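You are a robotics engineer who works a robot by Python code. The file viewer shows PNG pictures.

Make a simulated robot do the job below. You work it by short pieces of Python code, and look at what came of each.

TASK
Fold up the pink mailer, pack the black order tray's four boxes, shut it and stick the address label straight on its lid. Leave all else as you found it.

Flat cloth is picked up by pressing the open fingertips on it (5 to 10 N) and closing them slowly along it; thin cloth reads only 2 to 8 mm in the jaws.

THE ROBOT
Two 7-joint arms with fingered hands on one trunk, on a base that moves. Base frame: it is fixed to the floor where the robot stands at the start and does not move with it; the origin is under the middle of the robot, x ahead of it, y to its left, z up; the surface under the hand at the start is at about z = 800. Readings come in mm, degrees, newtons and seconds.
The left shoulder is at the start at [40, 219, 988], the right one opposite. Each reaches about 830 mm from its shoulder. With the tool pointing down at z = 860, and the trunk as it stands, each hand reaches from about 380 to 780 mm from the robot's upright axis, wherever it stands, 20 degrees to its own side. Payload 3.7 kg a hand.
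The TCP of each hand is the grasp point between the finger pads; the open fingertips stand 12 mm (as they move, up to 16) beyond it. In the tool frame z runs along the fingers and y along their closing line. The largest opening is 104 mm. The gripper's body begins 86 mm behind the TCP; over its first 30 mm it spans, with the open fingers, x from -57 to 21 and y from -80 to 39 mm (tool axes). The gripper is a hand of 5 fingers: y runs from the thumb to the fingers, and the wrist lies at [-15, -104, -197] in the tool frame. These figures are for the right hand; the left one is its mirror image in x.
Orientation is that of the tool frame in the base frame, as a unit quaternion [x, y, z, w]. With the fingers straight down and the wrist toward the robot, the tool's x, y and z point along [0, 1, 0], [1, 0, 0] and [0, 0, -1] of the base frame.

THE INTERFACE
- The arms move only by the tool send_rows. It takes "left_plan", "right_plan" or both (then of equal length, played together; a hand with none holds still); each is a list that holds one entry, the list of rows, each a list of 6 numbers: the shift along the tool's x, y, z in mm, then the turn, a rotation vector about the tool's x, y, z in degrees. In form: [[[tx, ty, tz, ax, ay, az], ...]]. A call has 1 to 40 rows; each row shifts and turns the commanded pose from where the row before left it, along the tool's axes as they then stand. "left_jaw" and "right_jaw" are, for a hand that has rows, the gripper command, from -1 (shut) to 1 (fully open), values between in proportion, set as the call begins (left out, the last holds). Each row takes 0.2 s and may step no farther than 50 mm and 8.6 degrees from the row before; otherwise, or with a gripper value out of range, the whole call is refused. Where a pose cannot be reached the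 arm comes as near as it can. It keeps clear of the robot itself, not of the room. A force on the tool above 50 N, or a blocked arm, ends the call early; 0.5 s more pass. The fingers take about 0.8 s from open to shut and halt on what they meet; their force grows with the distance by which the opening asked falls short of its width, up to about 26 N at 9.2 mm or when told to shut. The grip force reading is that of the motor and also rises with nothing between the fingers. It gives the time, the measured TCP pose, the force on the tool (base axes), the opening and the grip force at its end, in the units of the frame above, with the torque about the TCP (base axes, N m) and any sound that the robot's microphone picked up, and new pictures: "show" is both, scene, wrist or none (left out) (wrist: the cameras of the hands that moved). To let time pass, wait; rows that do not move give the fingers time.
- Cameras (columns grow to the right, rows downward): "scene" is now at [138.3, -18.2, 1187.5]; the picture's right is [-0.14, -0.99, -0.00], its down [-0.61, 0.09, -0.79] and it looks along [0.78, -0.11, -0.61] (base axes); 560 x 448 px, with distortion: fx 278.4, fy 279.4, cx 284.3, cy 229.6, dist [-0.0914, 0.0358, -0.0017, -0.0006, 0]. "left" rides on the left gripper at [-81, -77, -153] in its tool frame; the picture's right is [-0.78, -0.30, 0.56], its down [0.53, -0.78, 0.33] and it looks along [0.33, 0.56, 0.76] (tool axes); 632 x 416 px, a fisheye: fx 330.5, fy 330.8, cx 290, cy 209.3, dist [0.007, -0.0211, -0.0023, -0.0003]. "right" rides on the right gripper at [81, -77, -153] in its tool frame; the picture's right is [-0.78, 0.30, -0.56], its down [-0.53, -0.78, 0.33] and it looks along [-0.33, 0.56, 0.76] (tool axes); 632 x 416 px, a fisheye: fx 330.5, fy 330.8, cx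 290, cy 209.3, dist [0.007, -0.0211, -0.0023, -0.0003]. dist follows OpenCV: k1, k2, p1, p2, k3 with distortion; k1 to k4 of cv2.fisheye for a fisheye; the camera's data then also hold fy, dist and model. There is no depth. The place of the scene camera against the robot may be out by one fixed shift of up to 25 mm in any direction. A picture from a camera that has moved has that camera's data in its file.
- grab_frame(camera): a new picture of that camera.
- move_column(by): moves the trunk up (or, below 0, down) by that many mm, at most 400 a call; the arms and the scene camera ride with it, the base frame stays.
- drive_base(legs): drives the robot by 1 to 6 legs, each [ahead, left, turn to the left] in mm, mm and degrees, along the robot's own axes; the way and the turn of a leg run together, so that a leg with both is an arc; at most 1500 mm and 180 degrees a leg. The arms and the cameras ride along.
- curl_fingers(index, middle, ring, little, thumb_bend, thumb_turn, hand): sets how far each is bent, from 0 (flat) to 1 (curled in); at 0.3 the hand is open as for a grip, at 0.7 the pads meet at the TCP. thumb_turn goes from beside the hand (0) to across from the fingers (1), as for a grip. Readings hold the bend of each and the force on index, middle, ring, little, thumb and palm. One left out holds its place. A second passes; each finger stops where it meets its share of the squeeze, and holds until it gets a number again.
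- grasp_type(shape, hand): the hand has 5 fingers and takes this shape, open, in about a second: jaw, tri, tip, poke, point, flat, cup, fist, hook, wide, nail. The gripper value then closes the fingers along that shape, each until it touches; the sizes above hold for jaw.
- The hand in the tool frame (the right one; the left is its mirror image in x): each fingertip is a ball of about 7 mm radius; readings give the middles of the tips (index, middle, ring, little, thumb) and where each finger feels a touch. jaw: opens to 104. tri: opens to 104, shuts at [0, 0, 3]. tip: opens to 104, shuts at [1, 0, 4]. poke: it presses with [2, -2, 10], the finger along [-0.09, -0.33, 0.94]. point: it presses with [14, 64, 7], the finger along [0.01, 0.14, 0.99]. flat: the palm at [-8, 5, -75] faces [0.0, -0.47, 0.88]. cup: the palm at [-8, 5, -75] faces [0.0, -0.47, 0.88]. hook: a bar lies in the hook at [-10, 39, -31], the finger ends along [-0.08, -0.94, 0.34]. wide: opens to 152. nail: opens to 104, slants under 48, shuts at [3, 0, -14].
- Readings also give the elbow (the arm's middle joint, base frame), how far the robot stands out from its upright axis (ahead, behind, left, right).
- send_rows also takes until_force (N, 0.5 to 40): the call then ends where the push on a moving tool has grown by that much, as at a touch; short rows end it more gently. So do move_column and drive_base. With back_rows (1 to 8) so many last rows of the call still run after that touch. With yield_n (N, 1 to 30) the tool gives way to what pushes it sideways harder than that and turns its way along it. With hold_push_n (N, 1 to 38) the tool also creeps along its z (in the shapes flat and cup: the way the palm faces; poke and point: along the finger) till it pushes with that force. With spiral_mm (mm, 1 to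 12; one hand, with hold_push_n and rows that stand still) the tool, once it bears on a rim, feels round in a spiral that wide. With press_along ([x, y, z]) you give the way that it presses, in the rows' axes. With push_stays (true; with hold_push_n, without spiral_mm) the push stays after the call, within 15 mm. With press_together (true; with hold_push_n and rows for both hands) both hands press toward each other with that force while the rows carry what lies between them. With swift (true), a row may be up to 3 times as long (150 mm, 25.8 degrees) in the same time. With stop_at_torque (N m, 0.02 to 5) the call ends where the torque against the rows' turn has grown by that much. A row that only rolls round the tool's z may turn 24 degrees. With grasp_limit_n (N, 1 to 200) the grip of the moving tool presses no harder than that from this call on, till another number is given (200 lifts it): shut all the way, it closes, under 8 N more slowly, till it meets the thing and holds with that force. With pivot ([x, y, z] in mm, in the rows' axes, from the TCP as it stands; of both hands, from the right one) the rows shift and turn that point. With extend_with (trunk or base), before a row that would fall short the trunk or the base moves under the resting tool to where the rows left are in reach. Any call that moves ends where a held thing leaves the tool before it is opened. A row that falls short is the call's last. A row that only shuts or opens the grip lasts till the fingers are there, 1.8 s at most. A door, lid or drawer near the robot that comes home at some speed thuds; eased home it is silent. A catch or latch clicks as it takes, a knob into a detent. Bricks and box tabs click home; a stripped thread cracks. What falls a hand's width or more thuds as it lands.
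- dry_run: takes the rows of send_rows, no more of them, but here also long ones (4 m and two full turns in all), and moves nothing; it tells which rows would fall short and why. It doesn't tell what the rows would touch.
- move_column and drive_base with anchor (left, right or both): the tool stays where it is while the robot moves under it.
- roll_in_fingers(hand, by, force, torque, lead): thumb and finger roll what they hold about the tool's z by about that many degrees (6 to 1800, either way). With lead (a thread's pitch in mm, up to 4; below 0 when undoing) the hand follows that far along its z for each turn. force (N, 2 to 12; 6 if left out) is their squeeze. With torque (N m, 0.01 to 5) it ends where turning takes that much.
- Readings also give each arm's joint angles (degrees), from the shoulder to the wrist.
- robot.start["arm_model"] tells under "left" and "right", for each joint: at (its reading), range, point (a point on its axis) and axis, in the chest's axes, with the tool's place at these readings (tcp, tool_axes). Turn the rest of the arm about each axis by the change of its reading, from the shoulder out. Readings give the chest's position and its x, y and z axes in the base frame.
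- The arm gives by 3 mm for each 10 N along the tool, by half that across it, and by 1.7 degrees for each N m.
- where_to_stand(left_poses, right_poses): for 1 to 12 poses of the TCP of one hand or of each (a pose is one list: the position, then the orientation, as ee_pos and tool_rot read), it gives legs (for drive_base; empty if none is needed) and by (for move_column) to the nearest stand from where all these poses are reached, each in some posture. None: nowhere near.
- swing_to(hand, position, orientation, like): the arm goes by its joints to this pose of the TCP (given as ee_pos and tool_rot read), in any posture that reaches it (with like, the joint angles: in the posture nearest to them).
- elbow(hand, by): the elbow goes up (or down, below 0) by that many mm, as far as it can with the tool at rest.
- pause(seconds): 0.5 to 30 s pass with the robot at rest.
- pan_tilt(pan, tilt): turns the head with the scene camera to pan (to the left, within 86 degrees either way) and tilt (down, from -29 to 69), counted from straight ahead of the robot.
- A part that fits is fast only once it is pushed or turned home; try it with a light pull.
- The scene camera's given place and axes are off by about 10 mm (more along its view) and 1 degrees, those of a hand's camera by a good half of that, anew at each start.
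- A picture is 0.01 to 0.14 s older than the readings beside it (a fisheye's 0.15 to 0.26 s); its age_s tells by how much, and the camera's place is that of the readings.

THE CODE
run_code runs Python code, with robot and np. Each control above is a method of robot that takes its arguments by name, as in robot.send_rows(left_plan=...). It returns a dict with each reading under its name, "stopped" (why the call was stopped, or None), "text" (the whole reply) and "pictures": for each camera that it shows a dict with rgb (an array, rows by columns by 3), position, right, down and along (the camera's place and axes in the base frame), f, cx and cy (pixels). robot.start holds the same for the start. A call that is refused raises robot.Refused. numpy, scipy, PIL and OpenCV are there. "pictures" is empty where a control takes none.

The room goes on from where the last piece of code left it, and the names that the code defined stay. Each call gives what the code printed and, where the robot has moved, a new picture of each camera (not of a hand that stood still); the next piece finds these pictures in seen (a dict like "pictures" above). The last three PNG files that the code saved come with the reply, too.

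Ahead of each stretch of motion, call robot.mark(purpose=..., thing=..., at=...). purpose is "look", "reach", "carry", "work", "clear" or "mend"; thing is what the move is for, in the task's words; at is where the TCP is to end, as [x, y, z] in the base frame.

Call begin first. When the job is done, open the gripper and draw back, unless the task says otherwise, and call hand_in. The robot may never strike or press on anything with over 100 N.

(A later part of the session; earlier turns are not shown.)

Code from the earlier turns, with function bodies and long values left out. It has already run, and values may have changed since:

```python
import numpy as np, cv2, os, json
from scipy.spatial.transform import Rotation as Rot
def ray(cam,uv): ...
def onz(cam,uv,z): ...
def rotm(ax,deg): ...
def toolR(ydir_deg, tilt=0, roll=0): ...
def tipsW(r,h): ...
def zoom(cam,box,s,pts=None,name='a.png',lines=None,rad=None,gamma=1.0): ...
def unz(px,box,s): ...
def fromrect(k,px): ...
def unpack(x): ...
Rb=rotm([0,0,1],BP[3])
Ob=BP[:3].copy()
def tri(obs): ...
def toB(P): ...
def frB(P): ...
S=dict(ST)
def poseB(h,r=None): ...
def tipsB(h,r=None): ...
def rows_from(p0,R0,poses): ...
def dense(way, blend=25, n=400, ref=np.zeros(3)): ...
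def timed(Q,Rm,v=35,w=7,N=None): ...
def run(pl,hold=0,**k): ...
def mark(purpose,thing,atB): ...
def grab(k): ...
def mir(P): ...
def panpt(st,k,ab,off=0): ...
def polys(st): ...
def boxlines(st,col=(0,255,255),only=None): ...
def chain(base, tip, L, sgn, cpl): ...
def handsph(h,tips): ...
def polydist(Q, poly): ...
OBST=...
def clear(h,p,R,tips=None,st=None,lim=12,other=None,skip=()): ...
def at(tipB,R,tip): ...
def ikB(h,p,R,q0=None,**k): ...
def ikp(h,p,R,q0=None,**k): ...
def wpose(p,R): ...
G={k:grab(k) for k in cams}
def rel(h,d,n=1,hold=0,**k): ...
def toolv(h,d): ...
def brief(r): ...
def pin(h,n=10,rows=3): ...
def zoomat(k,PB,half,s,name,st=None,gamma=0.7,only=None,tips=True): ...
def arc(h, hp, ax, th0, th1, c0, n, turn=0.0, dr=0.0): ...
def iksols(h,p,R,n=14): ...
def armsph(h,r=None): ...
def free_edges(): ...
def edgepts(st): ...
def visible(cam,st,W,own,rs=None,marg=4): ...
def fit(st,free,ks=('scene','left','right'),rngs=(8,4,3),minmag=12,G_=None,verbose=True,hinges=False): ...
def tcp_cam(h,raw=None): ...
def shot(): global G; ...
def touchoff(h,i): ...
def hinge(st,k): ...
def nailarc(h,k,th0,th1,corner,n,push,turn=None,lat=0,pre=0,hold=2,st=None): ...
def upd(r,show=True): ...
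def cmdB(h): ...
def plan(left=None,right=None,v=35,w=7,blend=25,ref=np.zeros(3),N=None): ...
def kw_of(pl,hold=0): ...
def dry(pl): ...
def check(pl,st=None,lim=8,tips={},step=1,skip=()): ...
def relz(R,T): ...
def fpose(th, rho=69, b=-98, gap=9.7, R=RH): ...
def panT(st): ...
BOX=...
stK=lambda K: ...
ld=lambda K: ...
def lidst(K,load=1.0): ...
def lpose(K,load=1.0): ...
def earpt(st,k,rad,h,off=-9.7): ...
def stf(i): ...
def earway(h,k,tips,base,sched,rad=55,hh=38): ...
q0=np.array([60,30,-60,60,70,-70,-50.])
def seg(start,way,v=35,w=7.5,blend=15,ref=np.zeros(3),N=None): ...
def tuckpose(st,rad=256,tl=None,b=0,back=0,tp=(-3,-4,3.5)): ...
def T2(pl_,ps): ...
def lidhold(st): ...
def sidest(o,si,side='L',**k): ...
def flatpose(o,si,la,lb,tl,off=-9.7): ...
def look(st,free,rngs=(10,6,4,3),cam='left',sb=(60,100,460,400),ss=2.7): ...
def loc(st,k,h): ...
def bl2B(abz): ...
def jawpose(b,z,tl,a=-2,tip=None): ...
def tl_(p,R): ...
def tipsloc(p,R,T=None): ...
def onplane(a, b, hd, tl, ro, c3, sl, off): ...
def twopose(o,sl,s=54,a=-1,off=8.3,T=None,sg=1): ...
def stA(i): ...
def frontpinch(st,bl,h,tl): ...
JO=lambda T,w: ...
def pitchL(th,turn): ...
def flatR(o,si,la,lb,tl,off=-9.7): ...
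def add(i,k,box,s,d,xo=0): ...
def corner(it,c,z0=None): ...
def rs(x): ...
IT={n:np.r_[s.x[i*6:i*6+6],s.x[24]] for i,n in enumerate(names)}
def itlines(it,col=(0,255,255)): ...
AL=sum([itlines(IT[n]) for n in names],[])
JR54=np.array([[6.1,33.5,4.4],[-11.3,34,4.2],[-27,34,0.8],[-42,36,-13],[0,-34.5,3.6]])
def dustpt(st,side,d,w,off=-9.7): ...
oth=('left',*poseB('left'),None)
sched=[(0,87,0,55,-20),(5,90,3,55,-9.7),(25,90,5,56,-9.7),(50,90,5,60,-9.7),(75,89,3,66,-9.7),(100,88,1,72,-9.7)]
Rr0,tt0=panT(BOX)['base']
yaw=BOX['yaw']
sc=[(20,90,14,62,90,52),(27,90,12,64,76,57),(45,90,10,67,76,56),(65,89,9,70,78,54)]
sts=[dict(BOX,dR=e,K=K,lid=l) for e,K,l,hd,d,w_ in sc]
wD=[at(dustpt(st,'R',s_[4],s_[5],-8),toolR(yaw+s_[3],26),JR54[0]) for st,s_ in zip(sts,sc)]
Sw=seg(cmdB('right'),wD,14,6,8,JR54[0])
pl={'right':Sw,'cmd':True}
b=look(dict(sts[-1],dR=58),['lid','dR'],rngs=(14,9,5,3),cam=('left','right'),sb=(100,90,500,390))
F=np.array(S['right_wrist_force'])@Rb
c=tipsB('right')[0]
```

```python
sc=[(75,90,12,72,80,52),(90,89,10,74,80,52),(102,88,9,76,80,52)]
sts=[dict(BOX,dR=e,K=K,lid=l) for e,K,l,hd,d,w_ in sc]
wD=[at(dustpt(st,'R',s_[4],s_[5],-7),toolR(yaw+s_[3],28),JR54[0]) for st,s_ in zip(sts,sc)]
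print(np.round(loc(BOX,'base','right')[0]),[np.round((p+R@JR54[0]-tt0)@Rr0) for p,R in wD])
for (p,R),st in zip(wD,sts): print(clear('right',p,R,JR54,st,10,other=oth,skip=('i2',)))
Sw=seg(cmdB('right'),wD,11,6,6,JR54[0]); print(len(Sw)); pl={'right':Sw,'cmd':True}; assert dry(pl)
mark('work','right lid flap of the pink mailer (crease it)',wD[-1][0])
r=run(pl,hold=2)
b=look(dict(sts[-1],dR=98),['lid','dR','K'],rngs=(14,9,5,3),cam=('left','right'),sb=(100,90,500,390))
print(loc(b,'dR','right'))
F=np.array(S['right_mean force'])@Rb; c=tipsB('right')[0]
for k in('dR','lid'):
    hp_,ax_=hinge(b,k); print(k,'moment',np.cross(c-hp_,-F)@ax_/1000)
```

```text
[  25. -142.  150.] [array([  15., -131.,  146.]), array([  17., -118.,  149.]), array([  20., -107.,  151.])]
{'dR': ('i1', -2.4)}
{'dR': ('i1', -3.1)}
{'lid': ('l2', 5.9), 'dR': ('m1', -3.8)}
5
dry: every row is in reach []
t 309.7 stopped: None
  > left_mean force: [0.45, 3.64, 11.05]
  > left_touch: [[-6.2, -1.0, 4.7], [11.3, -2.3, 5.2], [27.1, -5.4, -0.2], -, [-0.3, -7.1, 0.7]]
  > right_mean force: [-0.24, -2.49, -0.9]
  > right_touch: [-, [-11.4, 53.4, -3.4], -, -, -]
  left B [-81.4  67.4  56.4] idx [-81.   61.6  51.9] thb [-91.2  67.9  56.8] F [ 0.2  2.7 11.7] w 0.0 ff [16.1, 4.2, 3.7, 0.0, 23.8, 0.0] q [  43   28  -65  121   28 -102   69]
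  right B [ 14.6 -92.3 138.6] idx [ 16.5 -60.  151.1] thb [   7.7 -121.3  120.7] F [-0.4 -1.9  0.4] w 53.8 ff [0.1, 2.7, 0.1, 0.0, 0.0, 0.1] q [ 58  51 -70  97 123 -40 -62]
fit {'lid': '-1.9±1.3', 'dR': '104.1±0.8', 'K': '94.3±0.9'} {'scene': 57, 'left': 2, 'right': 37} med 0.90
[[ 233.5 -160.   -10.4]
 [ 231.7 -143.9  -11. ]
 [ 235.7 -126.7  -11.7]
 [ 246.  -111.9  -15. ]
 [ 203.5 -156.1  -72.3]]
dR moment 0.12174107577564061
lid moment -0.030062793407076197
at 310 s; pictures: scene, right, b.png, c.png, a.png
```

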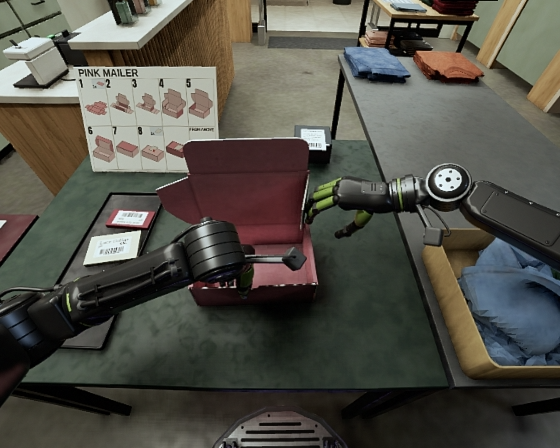

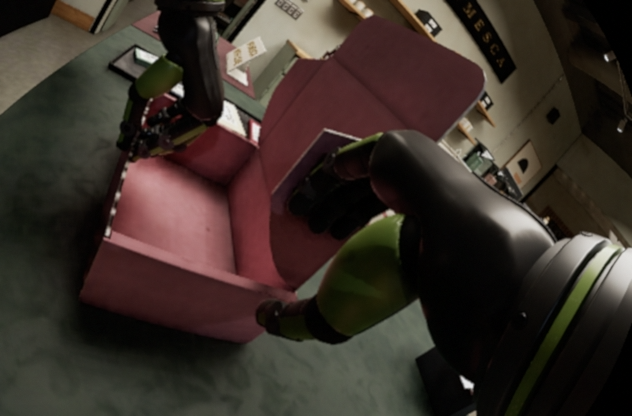

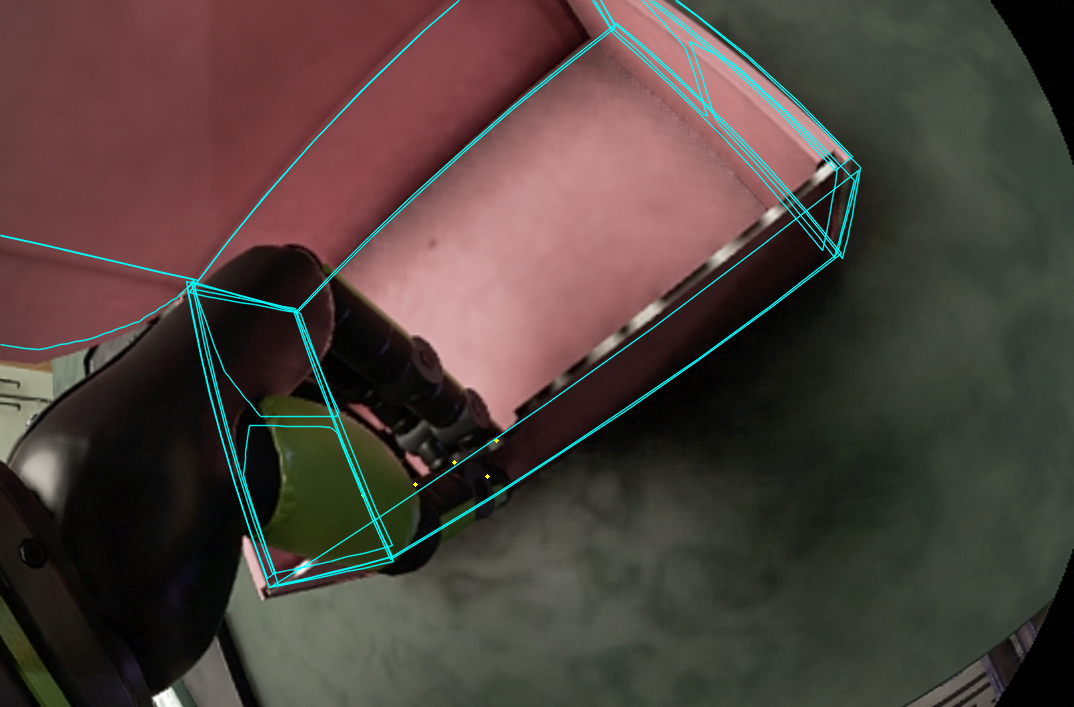

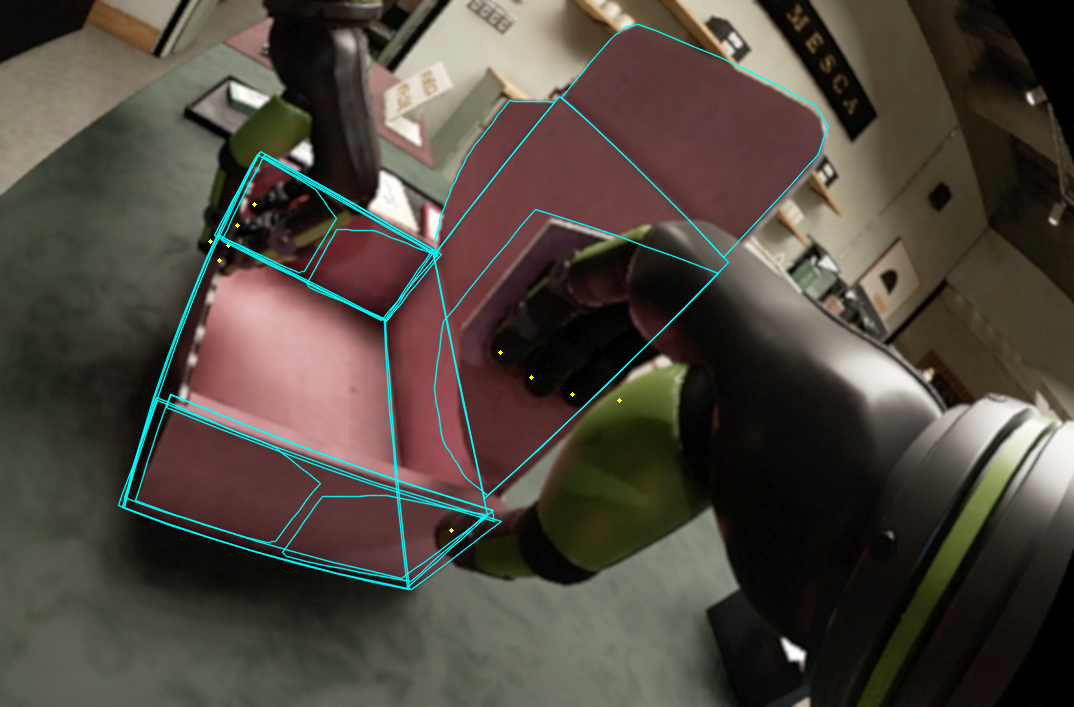

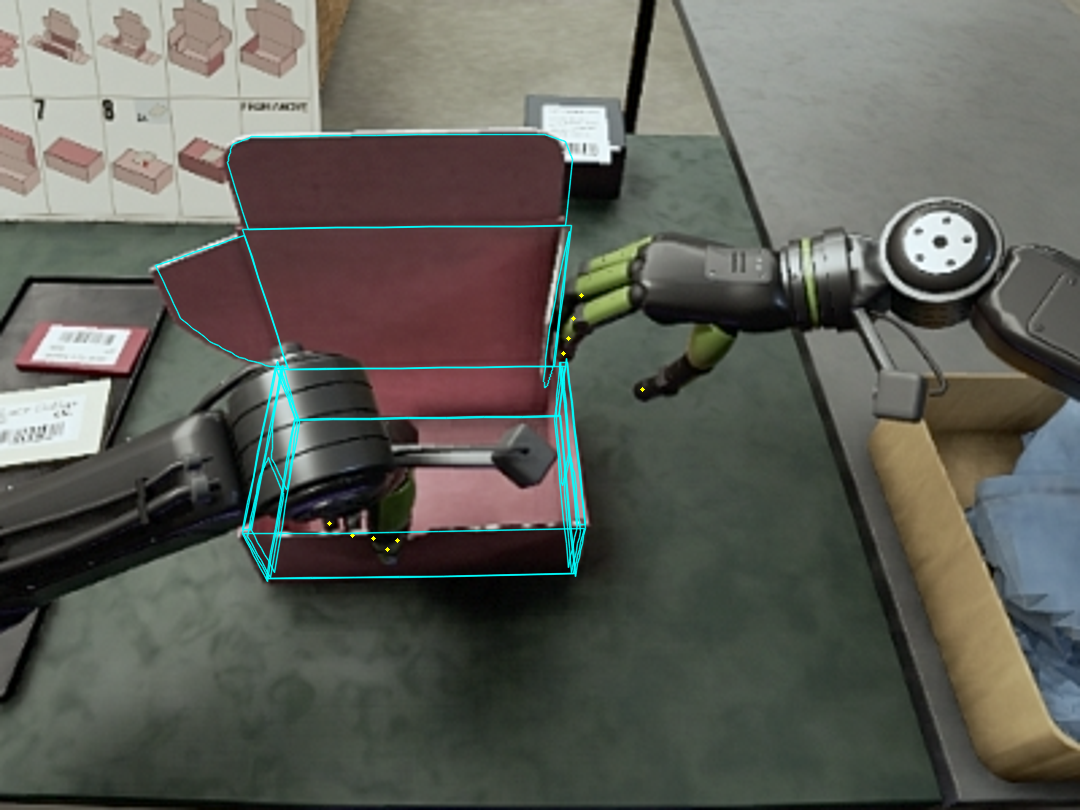

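```python
way=[at(bl2B((16,-135,150)),toolR(yaw+77,28),JR54[0]),at(bl2B((8,-175,148)),toolR(yaw+80,25),JR54[0]),at(bl2B((-15,-225,140)),toolR(yaw+86,15),JR54[0])]
pl=plan(right=way,v=26,w=6,blend=15,ref=JR54[0]); print(len(pl['right'])); check(pl,dict(BOX,dR=20,lid=3),6); assert dry(pl)
mark('clear','right lid flap of the pink mailer',way[-1][0])
r=run(pl)
b=look(dict(BOX,yaw=3.5,dR=52,lid=5,K=87),['x','y','yaw','lid','dR','K','F'],rngs=(12,8,5,3),cam=('left','right'),sb=(100,90,500,390))
```

```text
6
near: {'r:dR': (('l0', -7.7), 0)}
dry: every row is in reach []
t 311.7 stopped: None
  > left_touch: [[-5.9, -0.7, 5.1], [11.1, -2.0, 5.0], [26.9, -3.5, 0.0], -, [0.2, -6.1, 0.8]]
  left B [-81.5  67.4  56.4] idx [-81.1  61.6  51.9] thb [-91.3  67.8  56.8] F [ 0.5  1.9 10.3] w 0.0 ff [16.2, 4.1, 3.7, 0.0, 23.8, 0.0] q [  43   28  -64  121   29 -102   69]
  right B [ -12.  -210.3  136.2] idx [ -15.6 -176.1  141.3] thb [ -13.8 -243.2  125.3] F [ 0.7 -0.5 -0.1] w 54.7 ff [0.0, 0.0, 0.1, 0.1, 0.0, 0.1] q [ 62  61 -69  93 125 -62 -71]
fit {'x': '-5.7±0.7', 'y': '48.6±0.5', 'yaw': '3.7±0.2', 'lid': '1.6±1.2', 'dR': '54.2±1.0', 'K': '91.3±0.9', 'F': '88.9±0.6'} {'scene': 63, 'left': 13, 'right': 39} med 0.72
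at 312 s; pictures: scene, right, b.png, c.png, a.png
```

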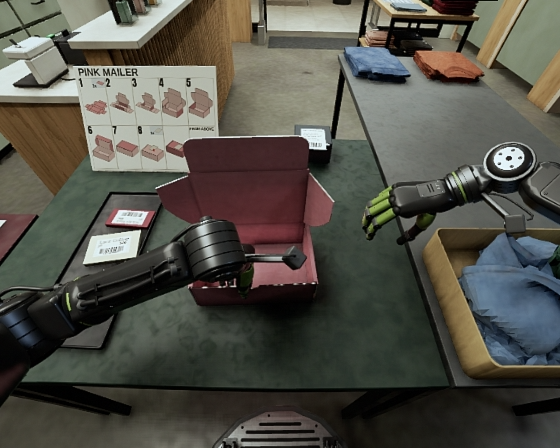

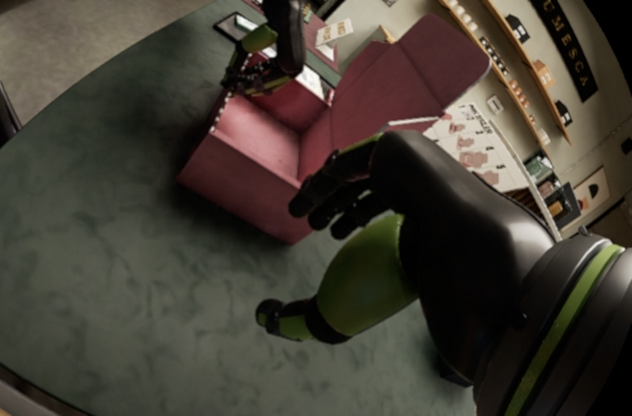

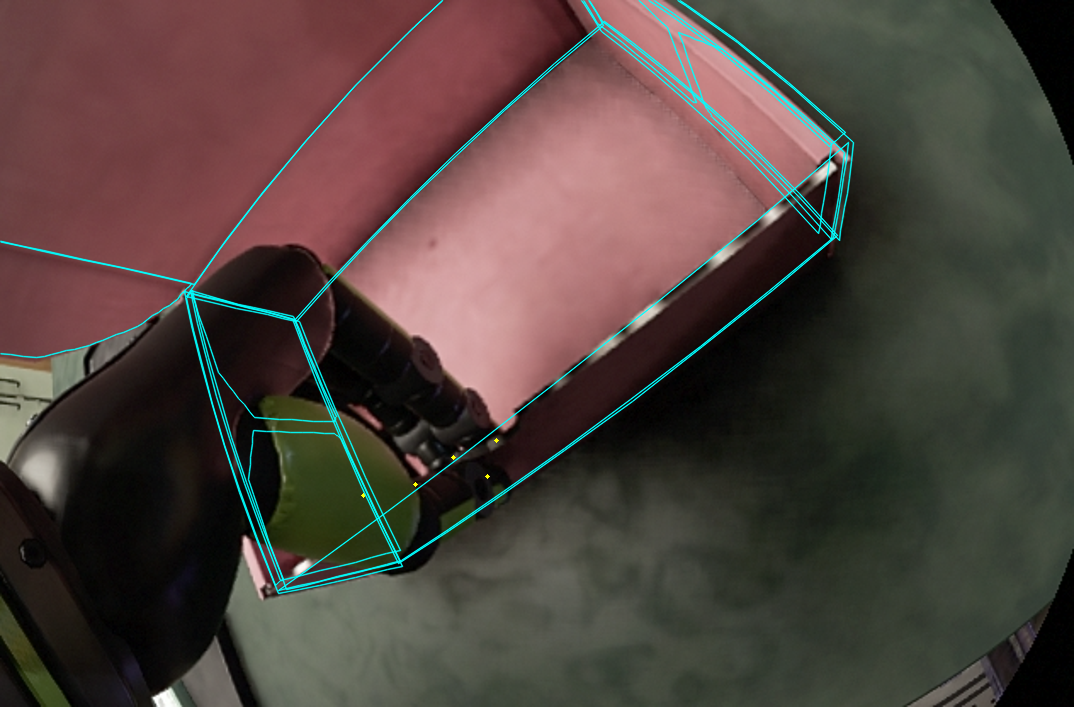

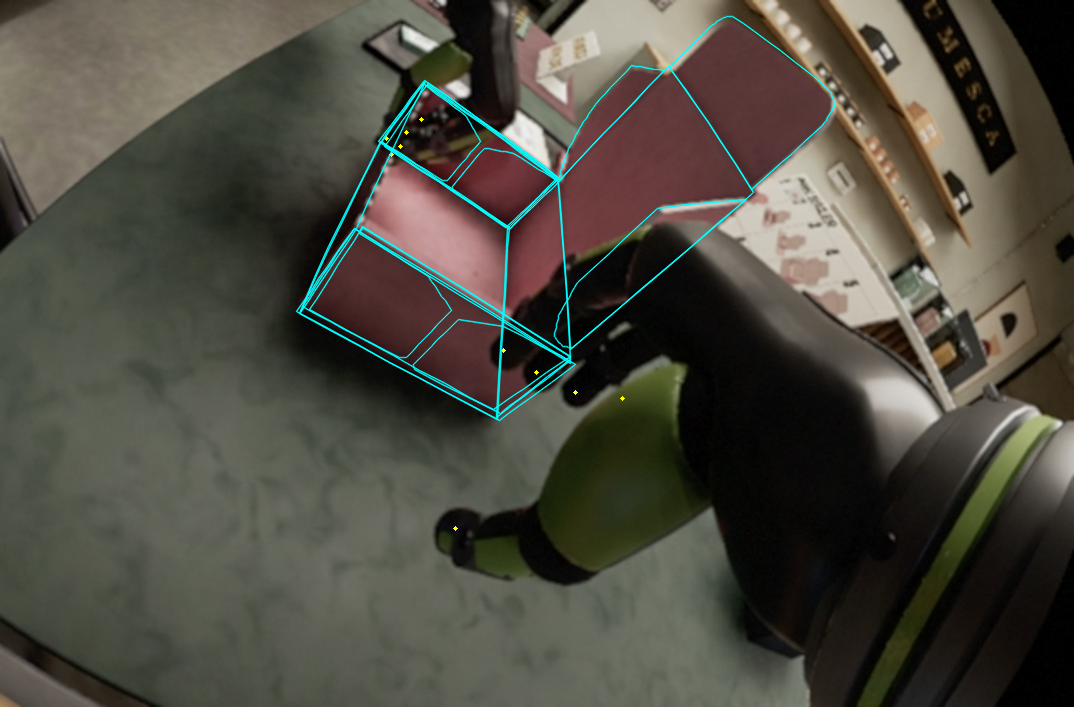

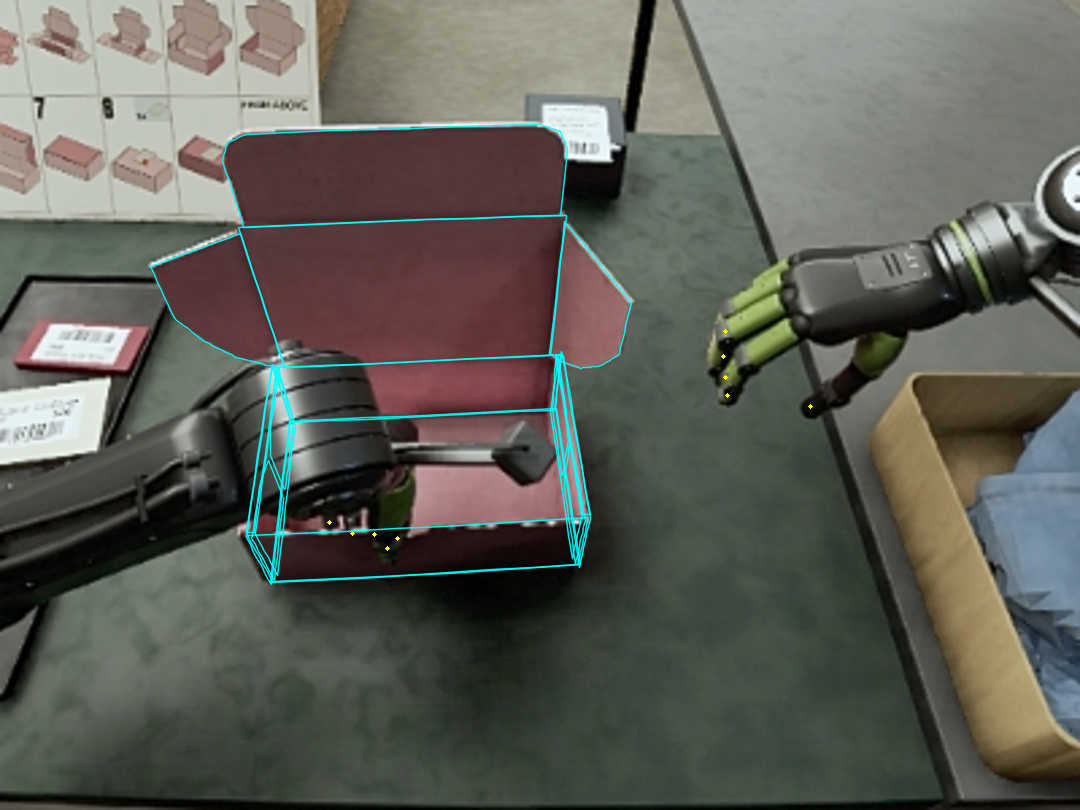

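```python
BOX.update(x=-5.7,y=50,yaw=3.7,K=90,lid=3,dR=54,F=87)
OBST.pop('items',None)
def jawtips(w,h='left'):
    f=w/104.; z=np.array([4.4,4.2,0.8,-13,3.6])+np.clip((w-54)/50,0,1)*np.array([-1.4,-0.7,-0.7,-5.5,-1.9])
    T=np.c_[[6.1,-11.2,-27.3,-42.4,0],np.r_[[w/2+7]*4,-(w/2+7)],z]
    return T*([-1,1,1] if h=='left' else [1,1,1])
def grip(c,hd,z,dx=0,dy=0):
    R=toolR(hd,-0.6); return np.array([c[0],c[1],z])+R@np.array([dx,dy,0]),R
jv=lambda w:float(w/52-1)
g=IT['green']; gp=grip(g,g[2]-90,g[6]+12.4,dx=-6); print(np.round(gp[0],1),np.round(jawtips(61)@gp[1].T+gp[0],1))
pL,RL=poseB('left'); hov=(gp[0]+[0,0,34],gp[1])
way=[(pL+[0,0,20],RL),(pL+[-6,6,58],RL),(np.array([-112,240,122.]),toolR(-32,-6)),(gp[0]+[0,-18,72],toolR(g[2]-87,-1)),hov]
A=[(pL+[0,0,-1],RL),(pL+[0,0,3],RL)]; A+=seg(A[-1],way,38,7,30)
pl={'left':A,'cmd':True}; print(len(A)); check(pl,BOX,12,tips={'left':jawtips(61)}); print(np.round(ikB('left',*gp,q0)[0]))
assert dry(pl)
mark('reach','green box (hair clips) on the black order tray',gp[0])
r=run(pl,left_jaw=jv(61))
shot(); b=fit(dict(BOX),['x','y','yaw','K','lid','F','oL','oR'],rngs=(8,5,3))
zoom(G['scene'],(0,100,420,400),2.6,tipsW(S,'left'),'a.png',boxlines(b)+AL,gamma=0.8)
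Tg=frB(np.array(S['left_fingertips'])@gp[1].T+gp[0])
zoom(G['left'],None,1.9,np.r_[tipsW(S,'left'),Tg],'b.png',AL,gamma=0.8)
```

```text
[-126.7  460.8   14.7] [[-118.9  423.6   10.1]
 [-102.8  429.9   10.2]
 [ -87.8  435.6   13.6]
 [ -73.6  440.9   28.1]
 [-140.2  495.8   11.8]]
16
near: {}
[ -8.  82. -17.  84. 124. -59. -92.]
dry: every row is in reach []
t 316.0 stopped: None
  left B [-126.6  461.6   46.5] idx [-119.6  425.1   42. ] thb [-140.9  497.7   44.1] F [ 1.2 -0.8  0.1] w 61.7 ff [0.0, 0.1, 0.1, 0.0, 0.1, 0.1] q [ 29  90 -57  88 133 -57 -94]
  right B [ -10.8 -207.7  136.7] idx [ -14.4 -173.6  141.7] thb [ -12.6 -240.7  125.9] F [0.3 0.5 0.3] w 54.7 ff [0.0, 0.0, 0.0, 0.0, 0.0, 0.1] q [ 62  60 -69  92 125 -62 -71]
fit {'x': '-4.8±0.8', 'y': '50.0±0.4', 'yaw': '3.5±0.2', 'K': '93.0±0.8', 'lid': '-0.4±0.9', 'F': '86.9±0.9', 'oL': '85.4±1.1', 'oR': '90.8±1.0'} {'scene': 103, 'left': 22, 'right': 58} med 0.72
at 316 s; pictures: scene, left, a.png, b.png
```

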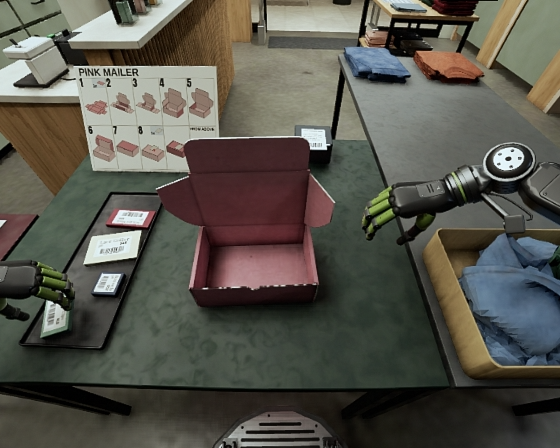

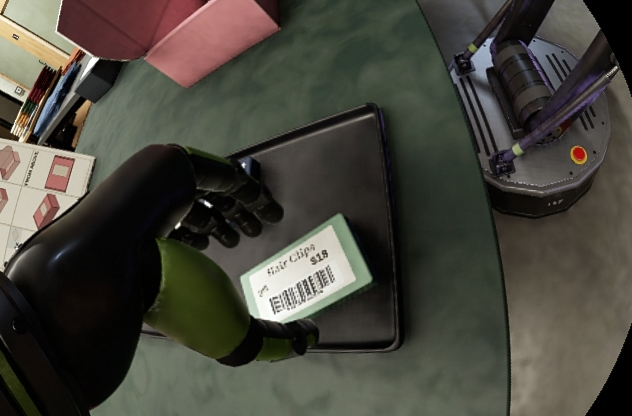

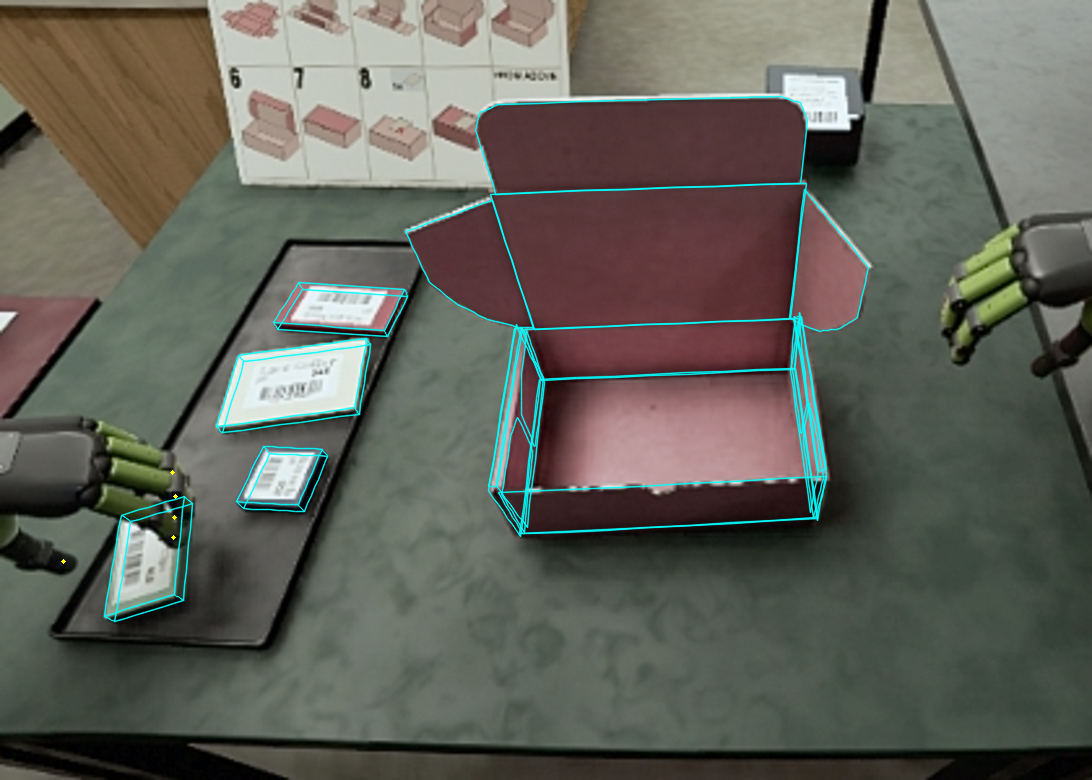

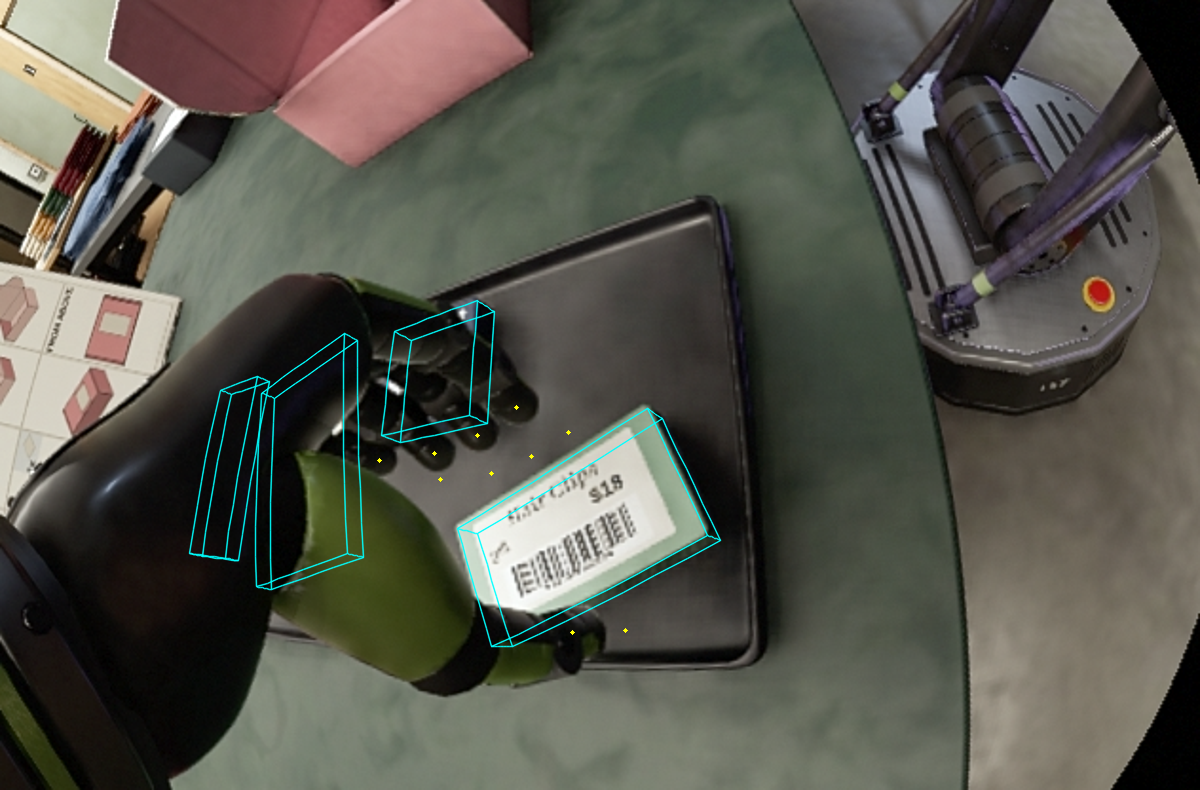

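```python
BOX.update(x=-5.2,y=50.2,yaw=3.5,K=91,lid=1.6,F=87,oL=87)
def refine(n,cs,s=1.9,k='left',box=(0,0)):
    it=IT[n]; d=[toB(onz(G[k],unz(px,box,s)[None],Ob[2]+it[6]+it[5]))[0]-corner(it,c+'t') for c,px in cs.items()]
    print(n,np.round(d,1).tolist()); return np.mean(d,0)
d=refine('green',{'FR':(455,524),'NR':(643,404),'NL':(713,535)})
g=IT['green'].copy(); g[:2]+=d[:2]*0.8
gp=grip(g,g[2]-90,g[6]+12.4,dx=-6)
p,R=cmdB('left')
mark('reach','green box (hair clips) on the black order tray',gp[0])
r=run({'left':[(np.r_[gp[0][:2],p[2]-12],gp[1]),(gp[0]+[0,0,9],gp[1]),(gp[0]+[0,0,5],gp[1])],'cmd':True})
p,R=poseB('left'); dv=np.r_[gp[0][:2]-p[:2],-10]
r=rel('left',dv,5,until_force=2.0)
print(np.round(tipsB('left'),1))
```

```text
green [[1.3, -1.9, 0.0], [1.3, -1.6, 0.0], [-1.9, 0.3, 0.0]]
t 317.0 stopped: None
  left B [-126.   460.1   20.8] idx [-118.5  423.7   16.1] thb [-140.7  496.1   18.6] F [ 0.2  0.1 -0.1] w 61.7 ff [0.0, 0.0, 0.0, 0.0, 0.0, 0.0] q [ 27  87 -58  86 133 -54 -96]
  right B [ -10.8 -207.6  136.7] idx [ -14.5 -173.5  141.7] thb [ -12.6 -240.6  125.9] F [-0.8 -0.3  0.1] w 54.7 ff [0.0, 0.0, 0.1, 0.0, 0.0, 0.0] q [ 62  60 -69  93 125 -62 -71]
t 318.4 stopped: stopped in row 5 (left hand): the force on the tool changed by as much as was asked; the commanded pose now lies on the row's line, as far along as the tool got
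  > left_touch: [[-10.1, 39.2, 11.7], [7.0, 37.2, 11.4], -, -, -]
  left B [-126.2  457.7   14.2] idx [-118.7  421.3    9.5] thb [-140.9  493.7   11.9] F [-1.   0.6  1.1] w 61.5 ff [0.7, 0.5, 0.0, 0.0, 0.1, 0.1] q [ 27  87 -58  86 133 -53 -96]
  right B [ -10.8 -207.7  136.6] idx [ -14.4 -173.6  141.6] thb [ -12.6 -240.7  125.8] F [ 1.2  0.2 -0.6] w 54.7 ff [0.0, 0.0, 0.0, 0.0, 0.1, 0.1] q [ 62  60 -69  92 125 -62 -71]
[[-118.7  421.3    9.5]
 [-102.4  428.1    9.9]
 [ -86.2  433.    13.8]
 [ -71.3  436.3   26.1]
 [-140.9  493.7   11.9]]
at 318 s; pictures: scene, left
```

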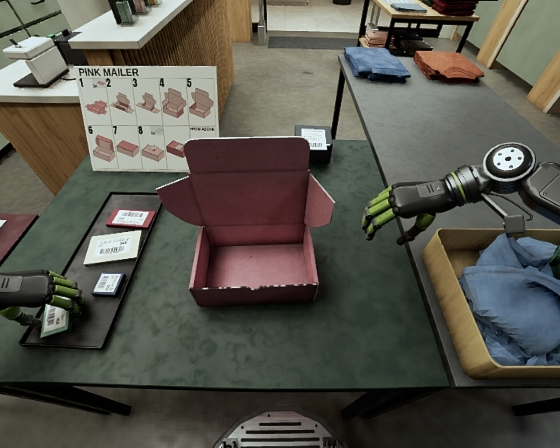

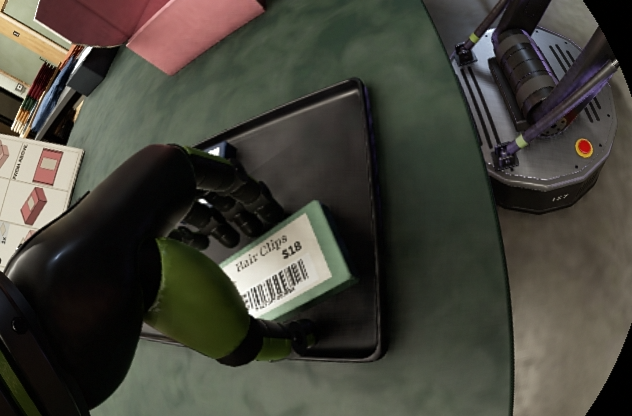

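```python
p,R=poseB('left')
w=(p+[0,0.5,0.3],toolR(g[2]-90,-2.0))
r=run({'left':[w],'cmd':True},hold=5,left_jaw=jv(42))
print(np.round(tipsB('left'),1))
```

```text
t 320.7 stopped: None
  > left_mean force: [-0.13, 0.0, 0.73]
  > left_touch: [[-7.9, 27.3, 7.5], [10.0, 24.5, 6.6], [28.2, 24.5, 1.6], -, [0.6, -25.3, 3.5]]
  > right_mean force: [0.03, 0.04, 0.0]
  left B [-126.   460.8   16. ] idx [-120.5  430.9    9.9] thb [-136.9  489.9   14.1] F [0.  0.7 2.8] w 44.1 ff [4.4, 2.2, 1.1, 0.0, 5.7, 0.1] q [ 28  86 -58  86 130 -54 -94]
  right B [ -10.8 -207.9  136.7] idx [ -14.5 -173.7  141.7] thb [ -12.7 -240.8  125.9] F [ 0.   0.  -0.5] w 54.7 ff [0.0, 0.1, 0.1, 0.0, 0.0, 0.1] q [ 62  60 -69  92 125 -62 -71]
[[-120.5  430.9    9.9]
 [-104.2  436.4   10.9]
 [ -89.4  443.7   15.3]
 [ -75.8  451.8   26.8]
 [-136.9  489.9   14.1]]
at 321 s; pictures: scene, left
```

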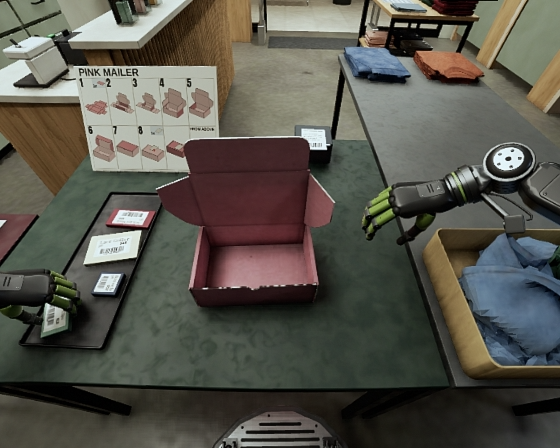

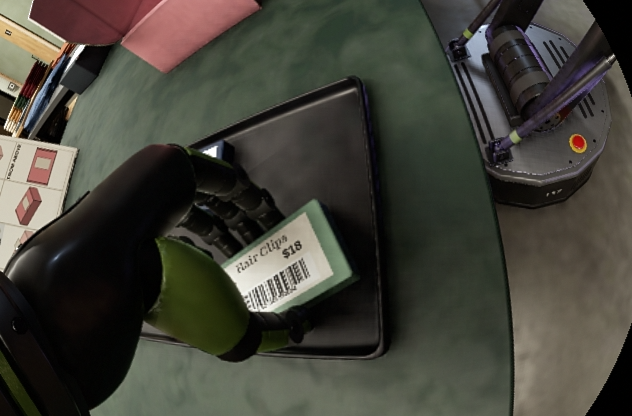

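```python
p,R=poseB('left')
w=(p+[0,0,-1.8],toolR(g[2]-90,1.5))
r=run({'left':[w],'cmd':True},hold=2)
print(np.round(tipsB('left'),1), np.round(np.degrees(np.arcsin(poseB('left')[1][2,:2])),1))
```

```text
t 321.6 stopped: None
  > left_mean force: [0.02, -0.52, 4.29]
  > left_touch: [[-5.8, 25.3, 4.6], [11.0, 23.7, 4.1], [28.7, 25.1, 1.0], -, [-0.4, -25.8, 4.4]]
  > right_mean force: [-0.02, 0.16, -0.29]
  left B [-125.9  459.3   14.4] idx [-120.3  428.8   10.3] thb [-136.7  488.3   10.9] F [ 0.8 -0.2  4.1] w 44.5 ff [3.9, 1.9, 1.6, 0.1, 7.6, 0.0] q [ 26  86 -58  83 136 -55 -99]
  right B [ -10.8 -208.3  136.5] idx [ -14.5 -174.2  141.6] thb [ -12.7 -241.2  125.6] F [-0.1 -0.  -1.4] w 54.7 ff [0.0, 0.1, 0.1, 0.0, 0.0, 0.1] q [ 62  60 -69  92 125 -62 -71]
[[-120.3  428.8   10.3]
 [-104.   434.6   10.8]
 [ -89.1  442.4   14.3]
 [ -75.9  450.8   26.4]
 [-136.7  488.3   10.9]] [-0.3  1. ]
at 322 s; pictures: scene, left
```

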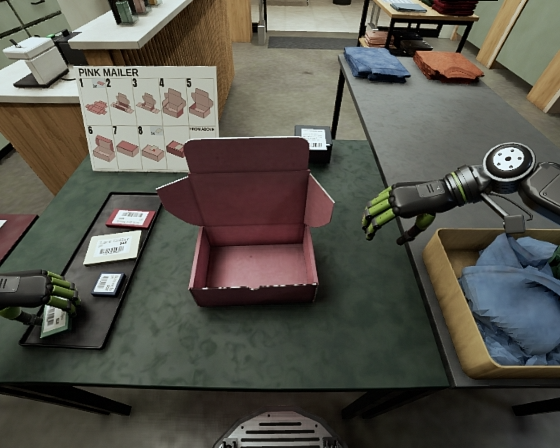

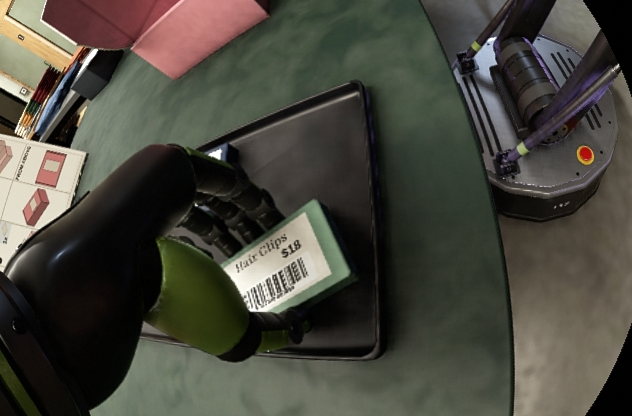

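```python
Rr0,tt0=panT(BOX)['base']; yaw=BOX['yaw']
def held(n,it):
    p,R=poseB('left'); return R.T@(np.array([it[0],it[1],it[6]])-p), R.T@rotm([0,0,1],it[2])   # item's bottom centre and axes in the tool frame
def placepose(H,ab,z,dyaw=0):
    Rw=rotm([0,0,1],BOX['yaw']+dyaw); R=Rw@H[1].T; c=bl2B((ab[0],ab[1],0)); c[2]=z
    return c-R@H[0],R
H=held('green',np.r_[g[:6],2.5]); print(np.round(H[0],1))
pp=placepose(H,(2,63),0.5); print(np.round(pp[0],1),clear('left',*pp,None,BOX,20))
p,R=poseB('left')
way=[(p+[0,0,25],R),(p+[12,-45,95],R),(pp[0]+[-22,75,112],Rot.from_rotvec(Rot.from_matrix(pp[1]@R.T).as_rotvec()*0.85).as_matrix()@R),(pp[0]+[0,0,104],pp[1]),(pp[0]+[0,0,70],pp[1])]
A=[(p+[0,0,4],R)]; A+=seg(A[-1],way,32,6,28)
pl={'left':A,'cmd':True}; print(len(A)); check(pl,BOX,20)
print([np.round(Rr0.T@(p_+R_@H[0]-tt0))[1:].tolist() for p_,R_ in A])
assert dry(pl)
mark('carry','green box (hair clips)',pp[0])
r=run(pl)
def showheld(n,H,extra=[]):
    shot(); p,R=poseB('left'); it=IT[n]; c=p+R@H[0]; Rw=R@H[1]
    L=[]
    for z in (0,it[5]): L.append(([frB(c+Rw@np.array([sa*it[3]/2,sb*it[4]/2,z])) for sa,sb in((1,1),(1,-1),(-1,-1),(-1,1),(1,1))],(255,255,0)))
    zoom(G['left'],None,1.9,tipsW(S,'left'),'b.png',L+boxlines(BOX,only=('base','F','oL','oR','K'))+extra,gamma=0.8)
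    zoom(G['scene'],(60,130,380,350),3.3,None,'a.png',L+extra,gamma=0.8)
showheld('green',H)
```

```text
[ 5.6 -1.  11.9]
[-12.5 112.   12.4] {'base': ('i2', 1.3), 'lid': ('palm', 19.2), 'eFL': ('t0', 1.0), 'eKL': ('t0', 5.0), 'dL': ('wrist', 8.8), 'oL': ('t0', 7.4), 'sL': ('t0', 3.5), 'iL': ('t0', 0.8), 'table': ('i2', 2.9)}
17
near: {'l:table': (('i2', 8.9), 0), 'l:tray': (('i2', -3.7), 0), 'l:lid': (('palm', 15.5), 15), 'l:T': (('palm', 18.7), 15), 'l:dL': (('palm', 18.1), 15), 'l:sL': (('t2', 15.6), 16), 'l:iL': (('t2', 15.6), 16)}
[[418.0, 7.0], [416.0, 20.0], [405.0, 47.0], [389.0, 72.0], [369.0, 93.0], [341.0, 100.0], [312.0, 101.0], [283.0, 103.0], [254.0, 105.0], [226.0, 107.0], [197.0, 109.0], [168.0, 111.0], [139.0, 111.0], [110.0, 109.0], [81.0, 105.0], [64.0, 84.0], [63.0, 71.0]]
dry: every row is in reach []
t 326.2 stopped: None
  > left_touch: [[-5.2, 24.0, 3.8], [10.7, 23.7, 4.1], [27.4, 24.0, 0.2], -, [0.8, -25.6, 3.0]]
  left B [-15.7 111.   85.4] idx [-20.4  80.7  81.5] thb [-17.4 141.9  81.9] F [ 0.2  0.  -0.3] w 44.6 ff [3.6, 2.0, 0.7, 0.0, 6.1, 0.0] q [ 52  43 -57  98  89 -69 -44]
  right B [ -11.7 -209.1  136.4] idx [ -15.4 -175.   141.5] thb [ -13.6 -242.   125.5] F [-0.6  0.2  0.5] w 54.7 ff [0.1, 0.0, 0.0, 0.1, 0.0, 0.0] q [ 62  61 -69  93 125 -62 -71]
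at 326 s; pictures: scene, left, b.png, a.png
```

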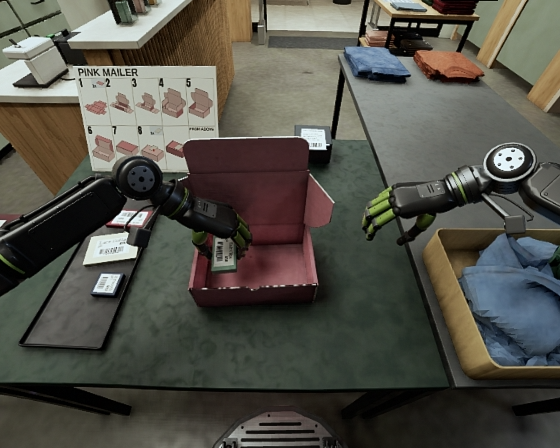

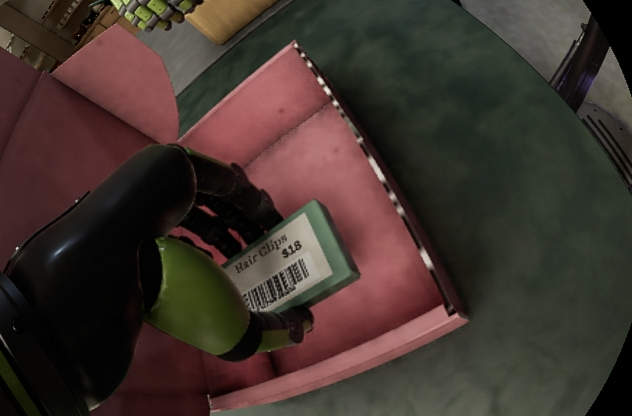

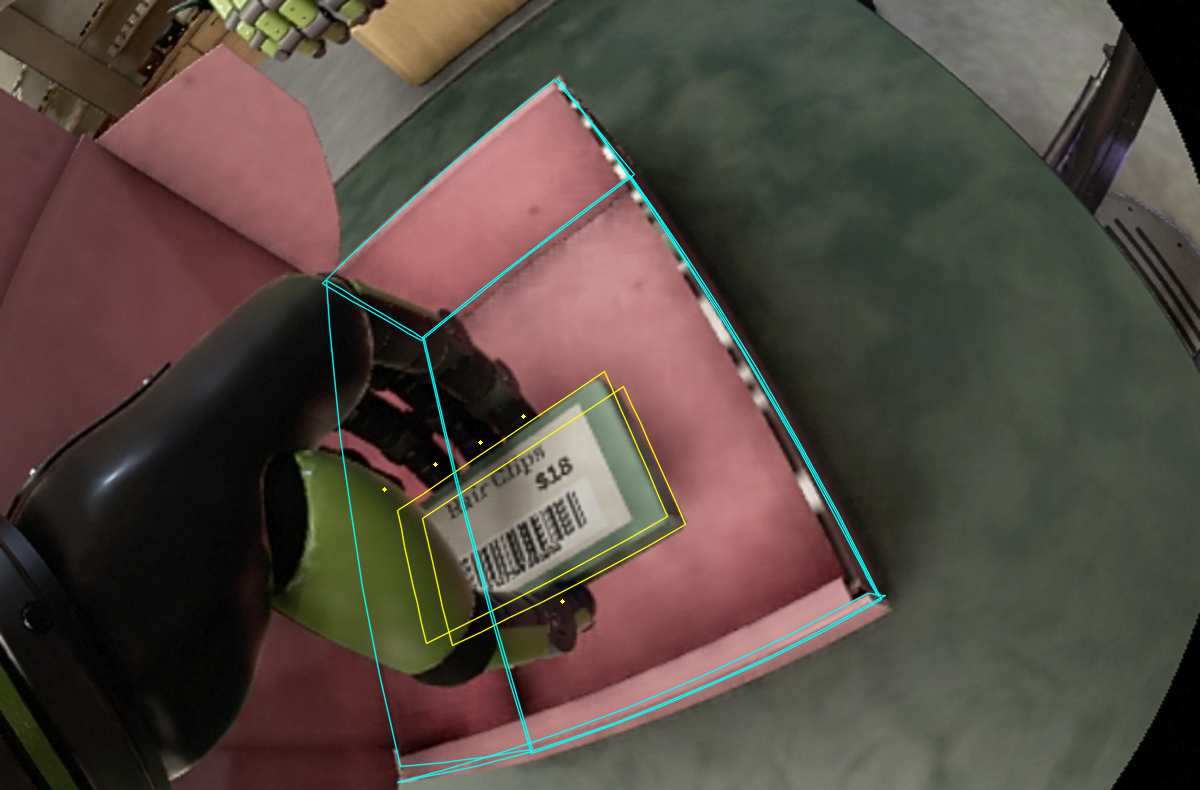

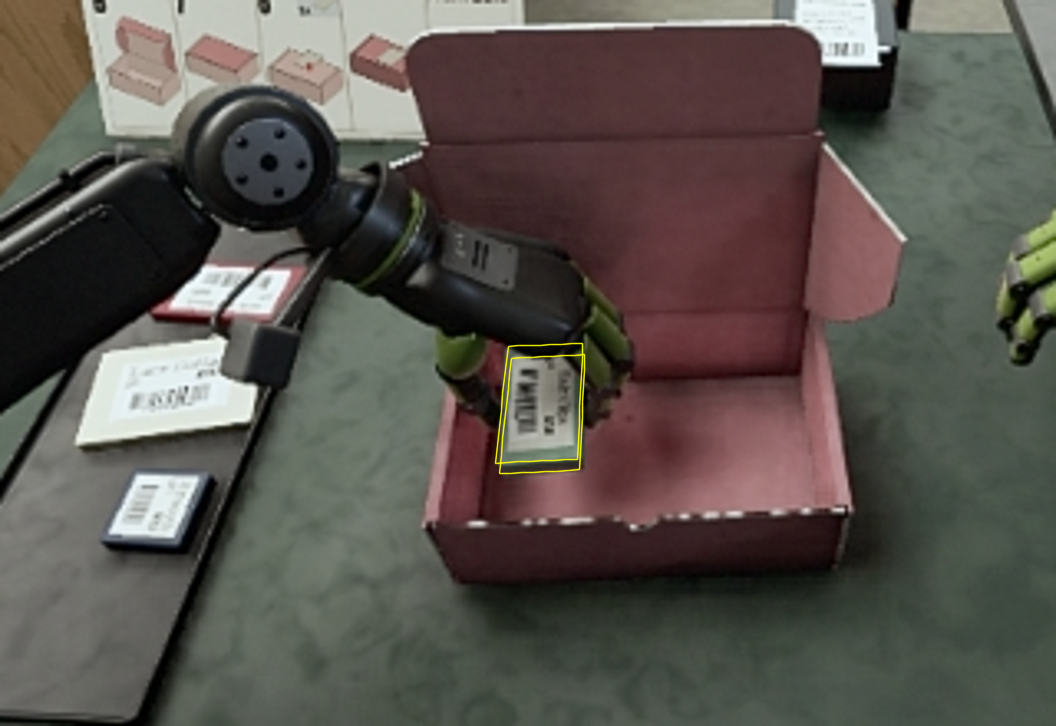

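```python
p,R=poseB('left')
def onplaneB(cam,uv,p0,n):
    d=ray(cam,np.atleast_2d(uv))@Rb; c=toB(cam['position']); t=((p0-c)@n)/(d@n); return c+d*t[:,None]
bx=(60,130,380,350)
for px in ((436,345),(437,372),(452,398),(472,412)):
    P=onplaneB(G['scene'],unz(px,bx,3.3),p+R@np.array([-4,0,0]),R[:,0])[0]; print(px,np.round(R.T@(P-p),1))
for px in ((634,355),(625,320),(612,400)):
    P=onplaneB(G['scene'],unz(px,bx,3.3),p+R@np.array([22,0,0]),R[:,0])[0]; print(px,np.round(R.T@(P-p),1))
P,r_,nm=handsph('left',S['left_fingertips'])
for n in('t0','t1','t2'): i=[k for k,x in enumerate(nm) if x==n]; print(n,np.round(P[i[0]]),r_[i[0]])
zoom(G['scene'],(170,200,270,280),10,frB(P[[k for k,x in enumerate(nm) if x[0]=='t']]@R.T+p),'a.png',gamma=0.7)
```

```text
(436, 345) [ -4.  -47.  -70.7]
(437, 372) [ -4.  -52.7 -46.3]
(452, 398) [ -4.  -50.3 -20.3]
(472, 412) [ -4.  -41.8  -4.8]
(634, 355) [ 22.   59.4 -19.2]
(625, 320) [ 22.   57.2 -52.9]
(612, 400) [22.  40.6 27. ]
t0 [-10. -32. -95.] 18.0
t1 [ -5. -43. -49.] 10.0
t2 [ -2. -40. -16.] 10.0
at 326 s; pictures: a.png
```

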